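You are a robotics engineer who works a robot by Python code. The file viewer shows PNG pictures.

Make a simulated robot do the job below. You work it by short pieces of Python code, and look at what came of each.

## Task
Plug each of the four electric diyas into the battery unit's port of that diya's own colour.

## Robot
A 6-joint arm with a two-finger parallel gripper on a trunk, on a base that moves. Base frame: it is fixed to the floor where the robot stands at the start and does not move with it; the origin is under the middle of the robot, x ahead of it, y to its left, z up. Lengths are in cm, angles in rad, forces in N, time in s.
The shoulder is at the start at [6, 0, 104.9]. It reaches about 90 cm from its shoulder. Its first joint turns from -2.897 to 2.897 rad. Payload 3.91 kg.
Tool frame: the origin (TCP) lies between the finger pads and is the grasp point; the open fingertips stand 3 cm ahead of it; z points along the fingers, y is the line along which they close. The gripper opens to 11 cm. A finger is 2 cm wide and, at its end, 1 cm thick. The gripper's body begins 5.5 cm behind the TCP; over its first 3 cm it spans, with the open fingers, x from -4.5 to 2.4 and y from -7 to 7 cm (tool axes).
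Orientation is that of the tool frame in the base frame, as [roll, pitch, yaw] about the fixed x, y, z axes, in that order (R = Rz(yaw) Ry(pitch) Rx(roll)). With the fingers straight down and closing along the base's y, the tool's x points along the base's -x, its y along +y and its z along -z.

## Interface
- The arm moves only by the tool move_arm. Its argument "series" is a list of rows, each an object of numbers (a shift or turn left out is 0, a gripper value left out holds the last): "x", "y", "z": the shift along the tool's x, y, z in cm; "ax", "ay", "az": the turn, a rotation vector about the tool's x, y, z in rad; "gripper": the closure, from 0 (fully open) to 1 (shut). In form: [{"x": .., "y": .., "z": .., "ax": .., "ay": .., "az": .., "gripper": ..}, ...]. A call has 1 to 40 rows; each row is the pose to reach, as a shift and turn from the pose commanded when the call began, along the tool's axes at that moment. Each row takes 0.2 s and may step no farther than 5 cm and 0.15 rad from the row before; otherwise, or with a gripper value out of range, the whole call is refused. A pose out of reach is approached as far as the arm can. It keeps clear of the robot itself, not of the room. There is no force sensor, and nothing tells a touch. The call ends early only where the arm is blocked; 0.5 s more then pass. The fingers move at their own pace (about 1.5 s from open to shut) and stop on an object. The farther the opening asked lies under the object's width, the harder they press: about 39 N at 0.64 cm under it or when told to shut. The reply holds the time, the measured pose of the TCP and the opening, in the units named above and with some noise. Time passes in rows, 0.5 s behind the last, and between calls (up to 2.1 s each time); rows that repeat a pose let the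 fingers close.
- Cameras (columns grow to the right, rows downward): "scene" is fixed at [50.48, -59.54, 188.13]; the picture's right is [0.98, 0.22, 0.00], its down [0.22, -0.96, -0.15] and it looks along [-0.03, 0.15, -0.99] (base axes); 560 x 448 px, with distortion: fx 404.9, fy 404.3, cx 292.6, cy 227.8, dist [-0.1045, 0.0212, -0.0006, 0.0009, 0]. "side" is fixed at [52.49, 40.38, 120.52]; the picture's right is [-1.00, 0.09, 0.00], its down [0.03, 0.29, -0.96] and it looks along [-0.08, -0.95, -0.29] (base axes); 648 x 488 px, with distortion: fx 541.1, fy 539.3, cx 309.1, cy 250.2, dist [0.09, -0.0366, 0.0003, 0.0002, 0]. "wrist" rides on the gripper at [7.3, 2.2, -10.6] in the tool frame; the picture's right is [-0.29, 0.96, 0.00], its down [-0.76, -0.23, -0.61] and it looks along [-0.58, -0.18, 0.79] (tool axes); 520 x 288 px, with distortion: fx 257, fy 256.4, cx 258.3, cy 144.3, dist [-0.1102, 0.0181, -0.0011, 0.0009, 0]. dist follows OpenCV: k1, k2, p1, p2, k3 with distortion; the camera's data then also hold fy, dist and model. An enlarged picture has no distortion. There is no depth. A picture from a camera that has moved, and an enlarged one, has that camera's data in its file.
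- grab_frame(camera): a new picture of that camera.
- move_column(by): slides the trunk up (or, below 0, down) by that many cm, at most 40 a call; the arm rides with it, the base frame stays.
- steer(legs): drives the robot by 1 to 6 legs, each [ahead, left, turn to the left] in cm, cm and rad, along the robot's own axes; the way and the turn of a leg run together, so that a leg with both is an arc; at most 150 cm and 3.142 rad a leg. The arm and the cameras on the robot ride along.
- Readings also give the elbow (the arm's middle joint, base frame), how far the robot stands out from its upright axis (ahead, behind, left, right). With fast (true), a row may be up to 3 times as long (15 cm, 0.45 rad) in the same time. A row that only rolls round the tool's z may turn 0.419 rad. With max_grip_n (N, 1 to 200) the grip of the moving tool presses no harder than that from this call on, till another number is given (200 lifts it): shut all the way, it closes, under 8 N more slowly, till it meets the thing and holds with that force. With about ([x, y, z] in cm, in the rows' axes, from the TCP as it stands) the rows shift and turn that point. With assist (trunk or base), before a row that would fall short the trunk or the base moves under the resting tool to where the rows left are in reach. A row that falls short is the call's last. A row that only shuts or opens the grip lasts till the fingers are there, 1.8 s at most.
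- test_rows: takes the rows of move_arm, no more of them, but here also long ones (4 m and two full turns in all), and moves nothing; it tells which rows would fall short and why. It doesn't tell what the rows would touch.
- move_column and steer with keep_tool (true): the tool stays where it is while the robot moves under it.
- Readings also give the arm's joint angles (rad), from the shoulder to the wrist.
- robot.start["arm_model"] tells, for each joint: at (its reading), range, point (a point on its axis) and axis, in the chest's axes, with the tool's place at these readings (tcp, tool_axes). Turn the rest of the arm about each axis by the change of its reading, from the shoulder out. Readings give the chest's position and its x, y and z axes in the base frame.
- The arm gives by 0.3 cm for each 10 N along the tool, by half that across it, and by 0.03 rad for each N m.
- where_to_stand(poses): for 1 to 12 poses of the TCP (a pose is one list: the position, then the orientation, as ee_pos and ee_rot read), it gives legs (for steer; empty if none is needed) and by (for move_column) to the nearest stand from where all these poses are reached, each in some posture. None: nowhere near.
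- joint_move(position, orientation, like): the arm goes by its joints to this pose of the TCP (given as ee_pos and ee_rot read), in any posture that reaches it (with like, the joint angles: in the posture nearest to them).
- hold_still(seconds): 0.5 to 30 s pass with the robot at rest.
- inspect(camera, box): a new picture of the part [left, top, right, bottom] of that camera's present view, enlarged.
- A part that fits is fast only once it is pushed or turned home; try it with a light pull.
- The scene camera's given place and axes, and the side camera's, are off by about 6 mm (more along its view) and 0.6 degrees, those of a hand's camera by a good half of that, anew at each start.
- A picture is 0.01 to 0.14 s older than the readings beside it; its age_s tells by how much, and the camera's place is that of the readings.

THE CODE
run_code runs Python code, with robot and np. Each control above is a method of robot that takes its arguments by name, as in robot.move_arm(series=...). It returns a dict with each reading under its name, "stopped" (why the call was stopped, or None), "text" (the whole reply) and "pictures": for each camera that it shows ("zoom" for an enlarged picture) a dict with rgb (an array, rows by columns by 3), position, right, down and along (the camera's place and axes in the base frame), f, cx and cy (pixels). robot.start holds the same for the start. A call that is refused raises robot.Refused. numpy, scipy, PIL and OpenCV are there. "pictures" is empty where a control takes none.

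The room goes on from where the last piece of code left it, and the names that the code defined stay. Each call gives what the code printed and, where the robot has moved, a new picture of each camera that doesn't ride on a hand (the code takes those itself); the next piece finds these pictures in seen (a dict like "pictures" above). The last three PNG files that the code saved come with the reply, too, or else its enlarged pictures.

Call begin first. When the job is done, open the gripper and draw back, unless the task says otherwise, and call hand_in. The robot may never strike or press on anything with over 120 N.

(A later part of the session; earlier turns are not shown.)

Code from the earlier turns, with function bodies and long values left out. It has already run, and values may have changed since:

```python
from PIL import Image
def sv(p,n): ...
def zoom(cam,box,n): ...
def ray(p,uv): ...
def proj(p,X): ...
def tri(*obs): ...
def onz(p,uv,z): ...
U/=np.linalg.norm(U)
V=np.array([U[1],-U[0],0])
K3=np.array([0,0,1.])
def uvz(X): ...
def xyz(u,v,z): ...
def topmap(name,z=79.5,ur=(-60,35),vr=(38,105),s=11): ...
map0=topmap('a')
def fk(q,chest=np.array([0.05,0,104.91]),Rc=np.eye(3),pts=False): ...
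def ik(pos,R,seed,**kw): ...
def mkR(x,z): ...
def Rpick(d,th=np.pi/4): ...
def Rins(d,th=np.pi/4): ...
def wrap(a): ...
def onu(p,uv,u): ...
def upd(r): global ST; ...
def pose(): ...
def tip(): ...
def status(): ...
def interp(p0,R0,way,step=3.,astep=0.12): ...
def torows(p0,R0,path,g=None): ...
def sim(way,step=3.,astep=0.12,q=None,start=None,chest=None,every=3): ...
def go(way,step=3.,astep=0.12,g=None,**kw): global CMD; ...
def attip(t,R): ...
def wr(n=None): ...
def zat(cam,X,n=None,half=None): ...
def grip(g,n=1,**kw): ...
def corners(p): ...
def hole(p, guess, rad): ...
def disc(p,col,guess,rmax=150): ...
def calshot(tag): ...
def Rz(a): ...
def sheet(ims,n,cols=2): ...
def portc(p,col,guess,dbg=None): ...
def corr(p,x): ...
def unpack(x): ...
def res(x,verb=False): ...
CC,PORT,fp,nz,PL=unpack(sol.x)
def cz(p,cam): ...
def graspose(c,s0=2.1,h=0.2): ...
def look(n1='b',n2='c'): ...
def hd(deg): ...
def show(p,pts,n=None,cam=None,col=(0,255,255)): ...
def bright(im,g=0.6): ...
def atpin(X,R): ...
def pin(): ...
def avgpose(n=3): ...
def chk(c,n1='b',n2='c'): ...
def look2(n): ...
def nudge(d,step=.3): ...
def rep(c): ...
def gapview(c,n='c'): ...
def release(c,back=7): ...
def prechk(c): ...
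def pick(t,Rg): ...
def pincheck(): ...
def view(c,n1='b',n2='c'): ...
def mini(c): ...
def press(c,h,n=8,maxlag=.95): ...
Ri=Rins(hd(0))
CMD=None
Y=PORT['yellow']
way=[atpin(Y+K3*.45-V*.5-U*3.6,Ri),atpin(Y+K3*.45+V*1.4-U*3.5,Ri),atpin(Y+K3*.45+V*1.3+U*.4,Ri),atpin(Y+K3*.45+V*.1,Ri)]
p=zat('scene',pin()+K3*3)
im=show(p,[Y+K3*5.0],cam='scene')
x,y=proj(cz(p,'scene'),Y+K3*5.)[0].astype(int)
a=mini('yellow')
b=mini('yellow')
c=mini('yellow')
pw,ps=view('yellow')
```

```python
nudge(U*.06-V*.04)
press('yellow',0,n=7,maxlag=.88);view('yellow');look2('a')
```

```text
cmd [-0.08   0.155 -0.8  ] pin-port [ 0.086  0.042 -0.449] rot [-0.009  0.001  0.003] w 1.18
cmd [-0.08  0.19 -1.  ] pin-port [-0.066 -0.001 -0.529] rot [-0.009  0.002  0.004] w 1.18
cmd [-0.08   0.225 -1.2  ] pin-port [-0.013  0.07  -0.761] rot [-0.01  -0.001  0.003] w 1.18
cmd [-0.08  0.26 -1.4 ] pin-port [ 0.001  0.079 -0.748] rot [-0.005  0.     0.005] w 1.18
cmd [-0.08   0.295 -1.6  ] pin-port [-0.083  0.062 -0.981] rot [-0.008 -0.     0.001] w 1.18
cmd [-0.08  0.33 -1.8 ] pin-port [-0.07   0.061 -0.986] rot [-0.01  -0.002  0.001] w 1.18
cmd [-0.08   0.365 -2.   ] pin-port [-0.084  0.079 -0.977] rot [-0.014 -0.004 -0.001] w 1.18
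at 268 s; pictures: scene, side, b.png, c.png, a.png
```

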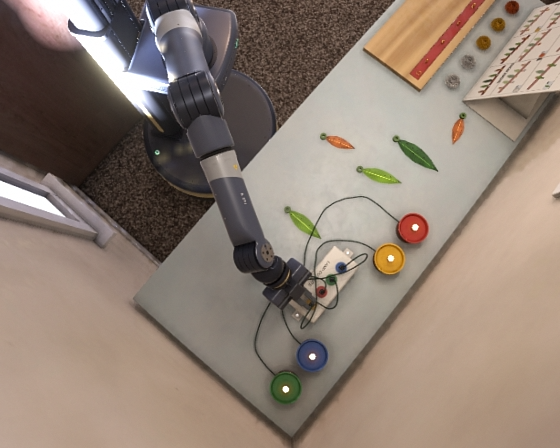

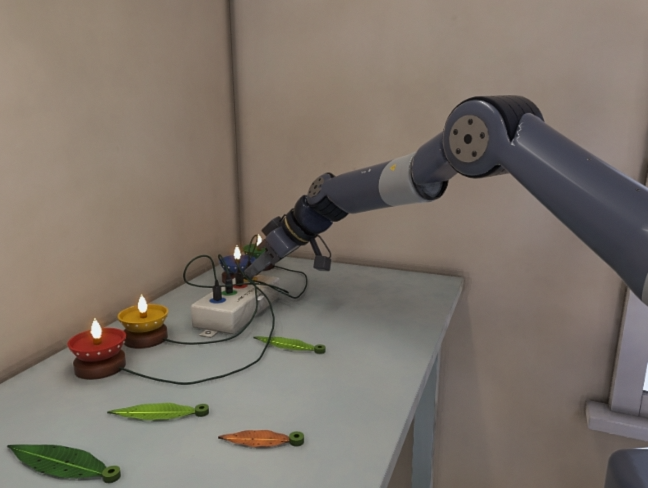

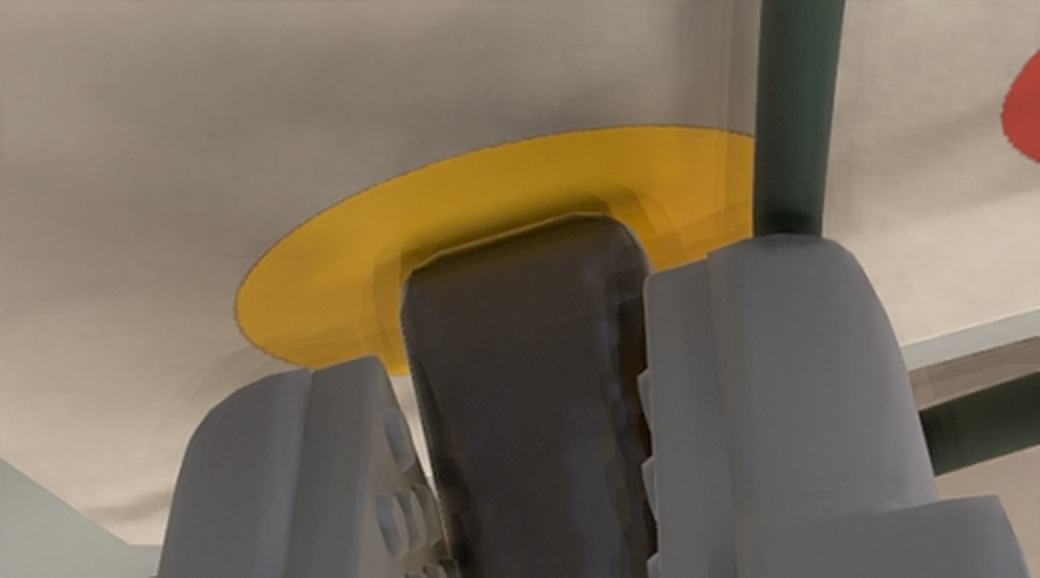

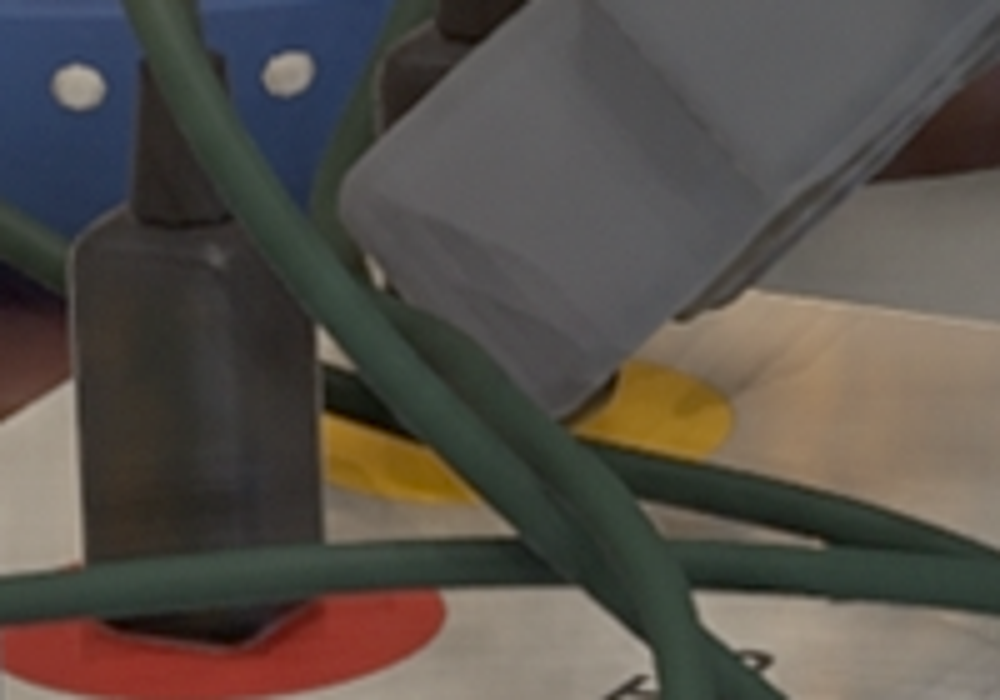

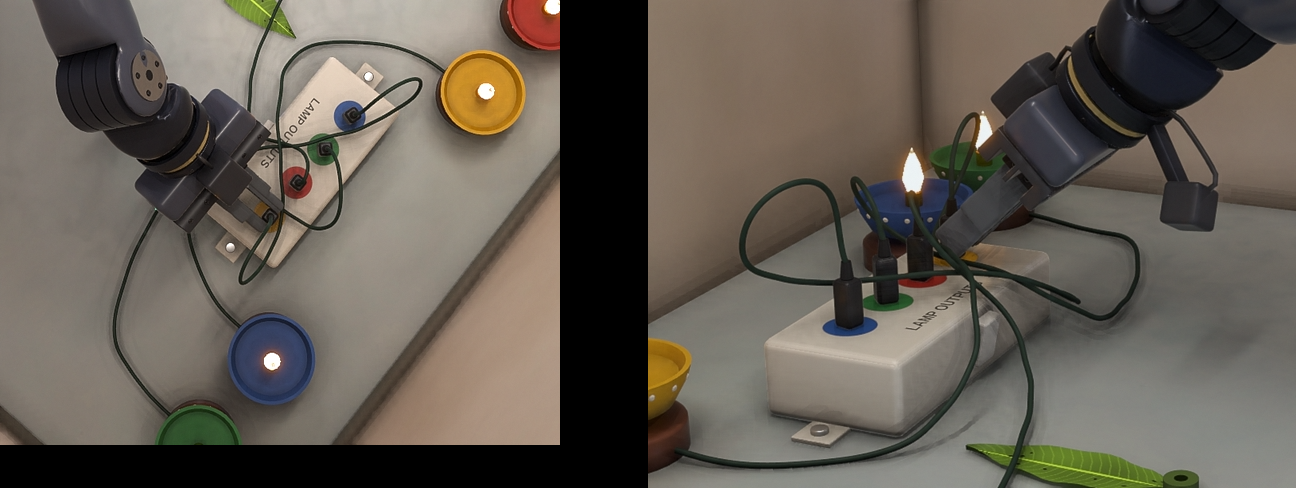

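```python
release('yellow',back=6)
pw=zat('wrist',(PORT['red']+PORT['yellow'])/2+K3,half=110);Image.fromarray(bright(pw['rgb'],.75)).resize((1040,578),Image.BICUBIC).save('a.png')
p,R=CMD;go([(p-R[:,2]*10,R)],step=1.5);status();look2('b')
pw=zat('wrist',(PORT['red']+PORT['green'])/2+K3,half=100);Image.fromarray(bright(pw['rgb'][::-1,::-1],.75)).resize((1040,578),Image.BICUBIC).save('c.png')
```

```text
cmd [-0.08   0.365 -1.077] pin-port [-0.067  0.063 -0.982] rot [ 0.001 -0.     0.004] w 1.18
cmd [-0.071  0.153 -1.077] pin-port [-0.079  0.062 -0.983] rot [-0.003 -0.004 -0.001] w 1.18
err [ 0.106 -0.06   0.025] [-0.003 -0.001  0.001]
t 274.7 tcp [ 50.13 -58.99  92.09] tip uvz [-29.84   73.56   89.974] w 2.36 q [ 1.033  1.04   0.     0.85  -2.478 -0.658  2.168] chest [-0.0, -0.21, 99.11]
err [-0.012 -0.054  0.004] [-0.003 -0.001  0.001]
t 276.6 tcp [ 43.78 -55.89  99.14] tip uvz [-29.957  66.495  97.024] w 2.36 q [ 1.103  0.799  0.     1.079 -2.445 -0.709  2.098] chest [-0.01, -0.2, 99.11]
at 277 s; pictures: scene, side, a.png, b.png, c.png
```

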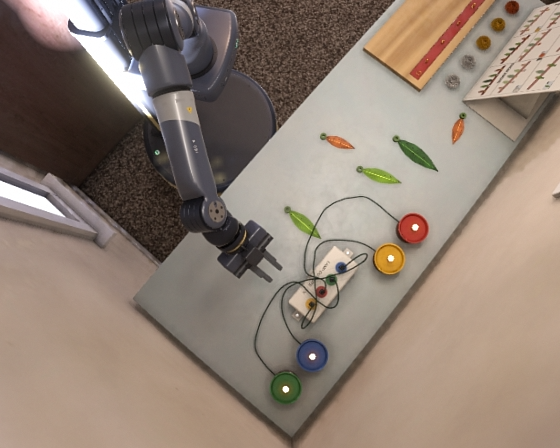

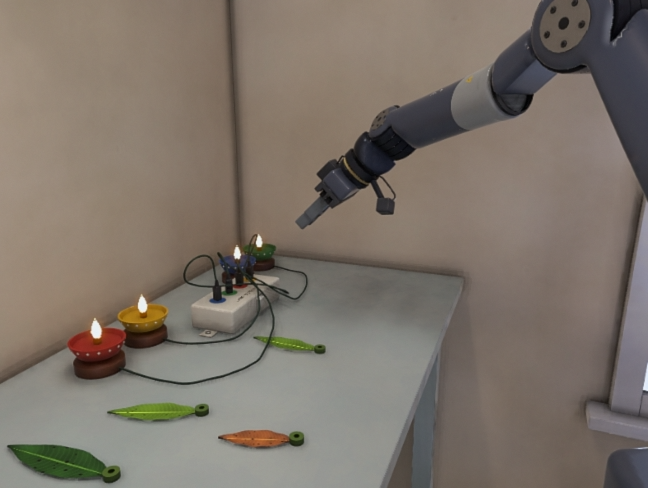

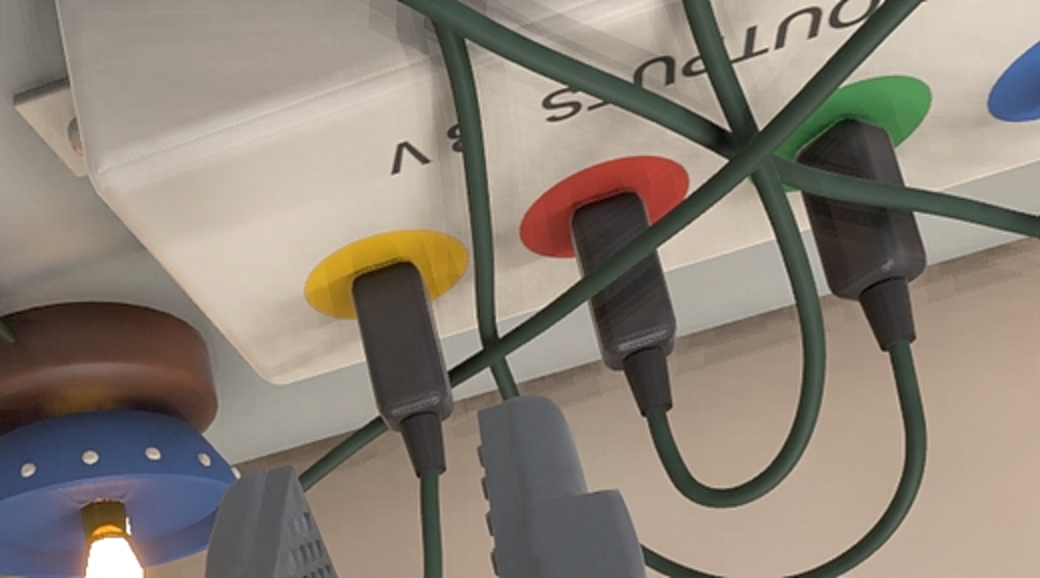

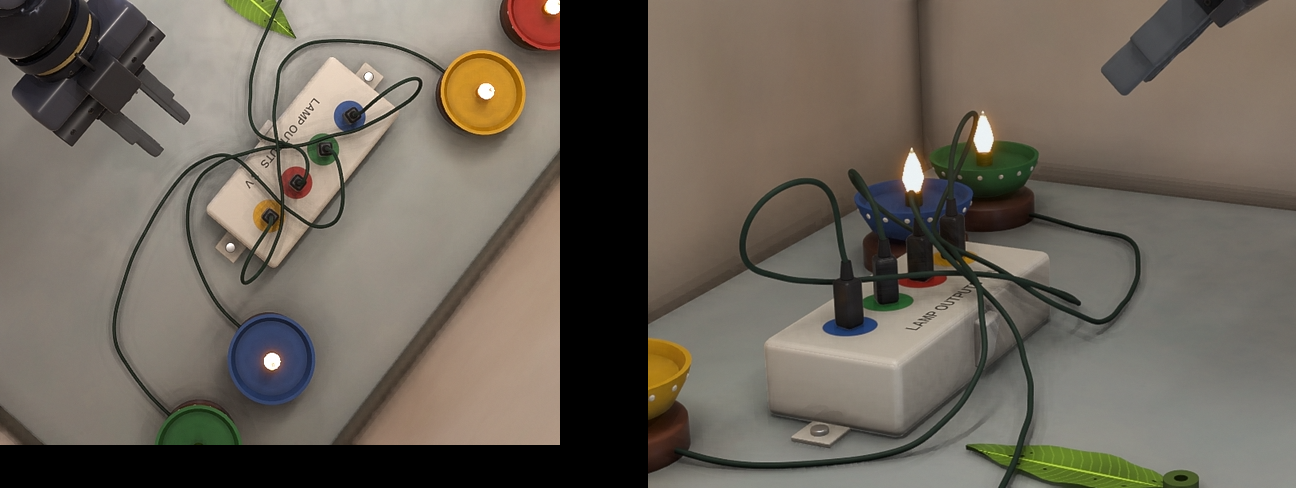

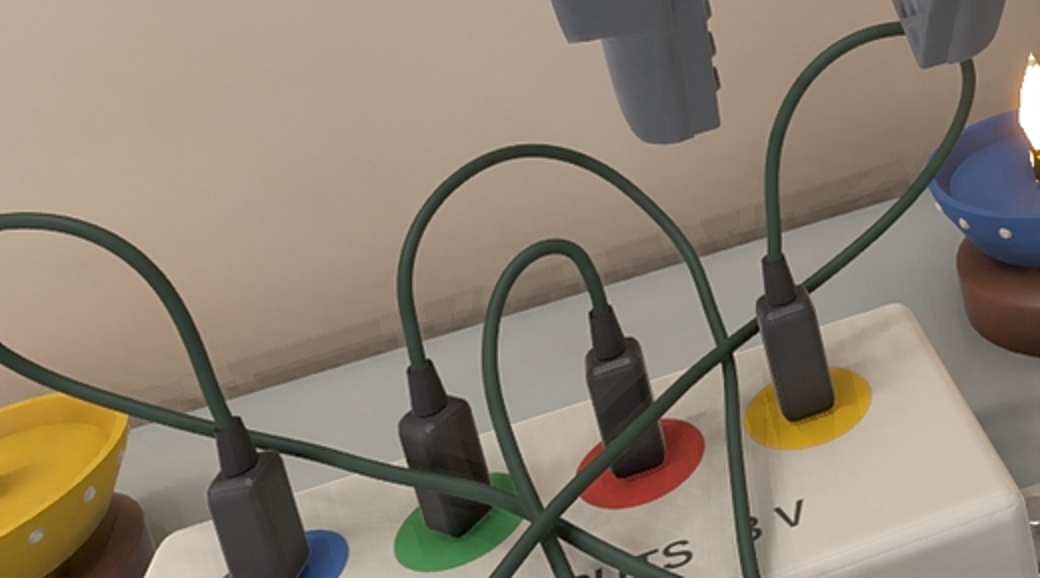

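```python
way=[attip(xyz(-28,48,106),Ri)]
sim(way)
go(way,step=2.5);grip(0.0);upd(robot.hold_still(seconds=5));status()
m=topmap('a')
Image.fromarray(((m.astype(int)+map0)//2).astype(np.uint8)).save('b.png')
p=zoom('side',[175,240,295,340],'c')
```

```text
0 [ 1.128  0.723  0.     1.17  -2.419 -0.714  2.054] wrist [-29.661  47.206 114.894] 
3 [ 1.219  0.514  0.     1.38  -2.379 -0.772  1.961] wrist [-28.836  39.298 118.759] 
6 [ 1.338  0.319  0.     1.525 -2.371 -0.887  1.897] wrist [-28.011  31.39  122.624] 
max joint step 0.09056177536751586
err [-0.238  0.011  0.169] [-0.003 -0.001  0.001]
t 286.0 tcp [ 28.14 -45.84 108.22] tip uvz [-28.093  47.997 106.104] w 10.99 q [ 1.342  0.321  0.     1.518 -2.372 -0.892  1.897] chest [-0.13, 0.04, 99.1]
at 286 s; pictures: scene, side, a.png, b.png, c.png
```

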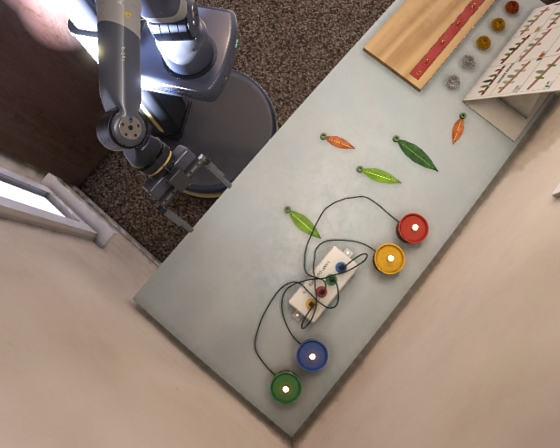

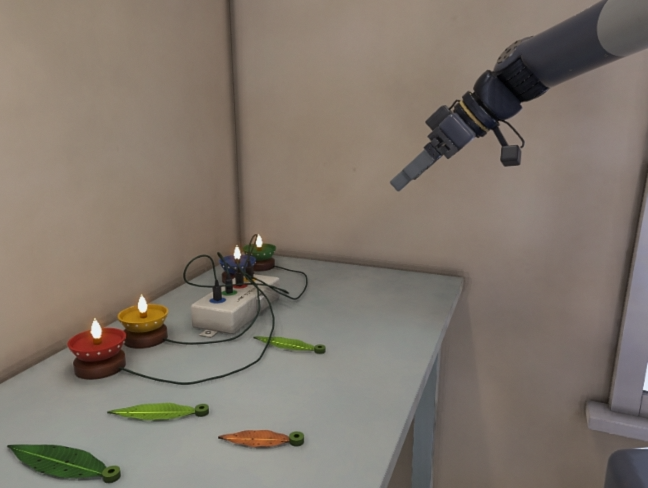

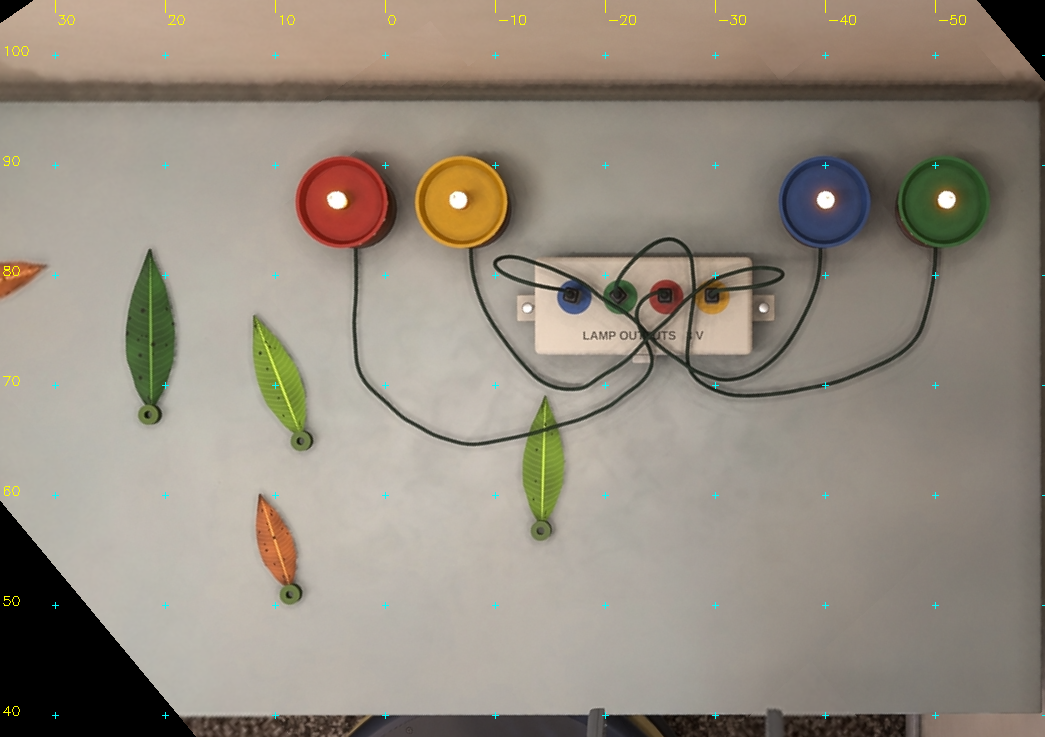

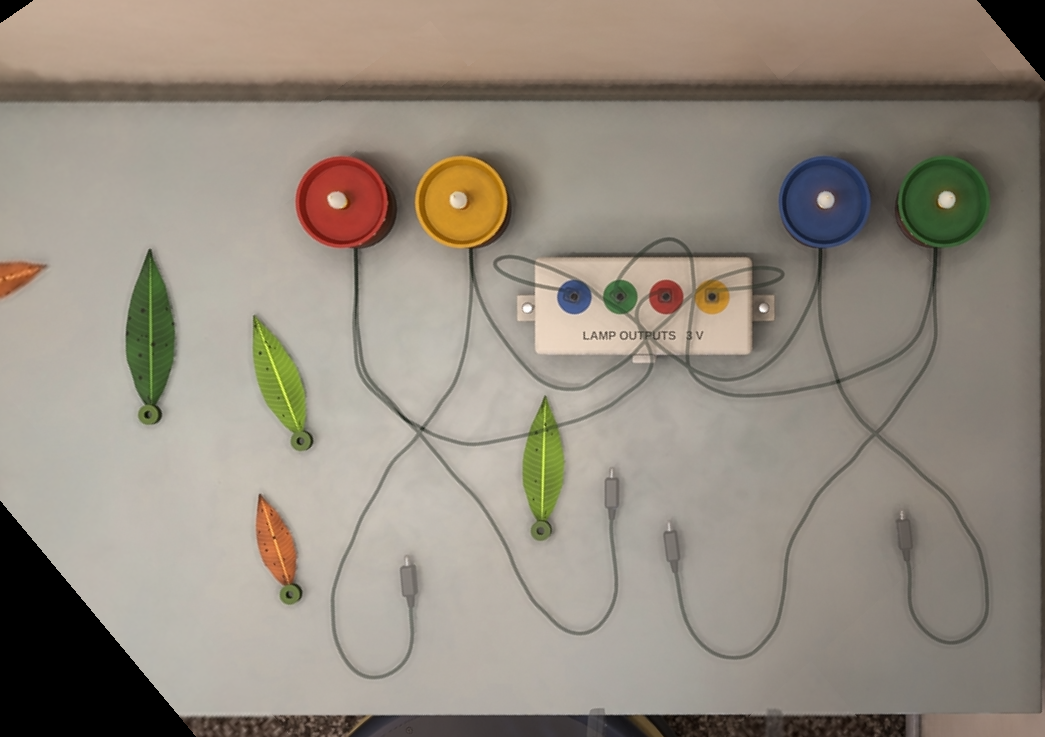

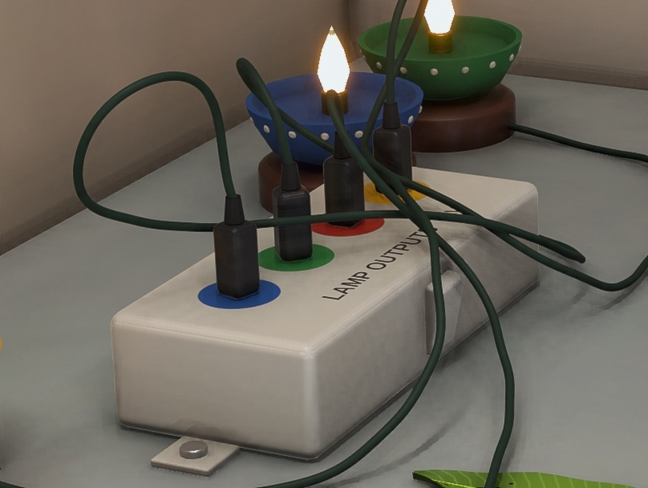

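Request:
hand_in()

```text
Handed in.
```

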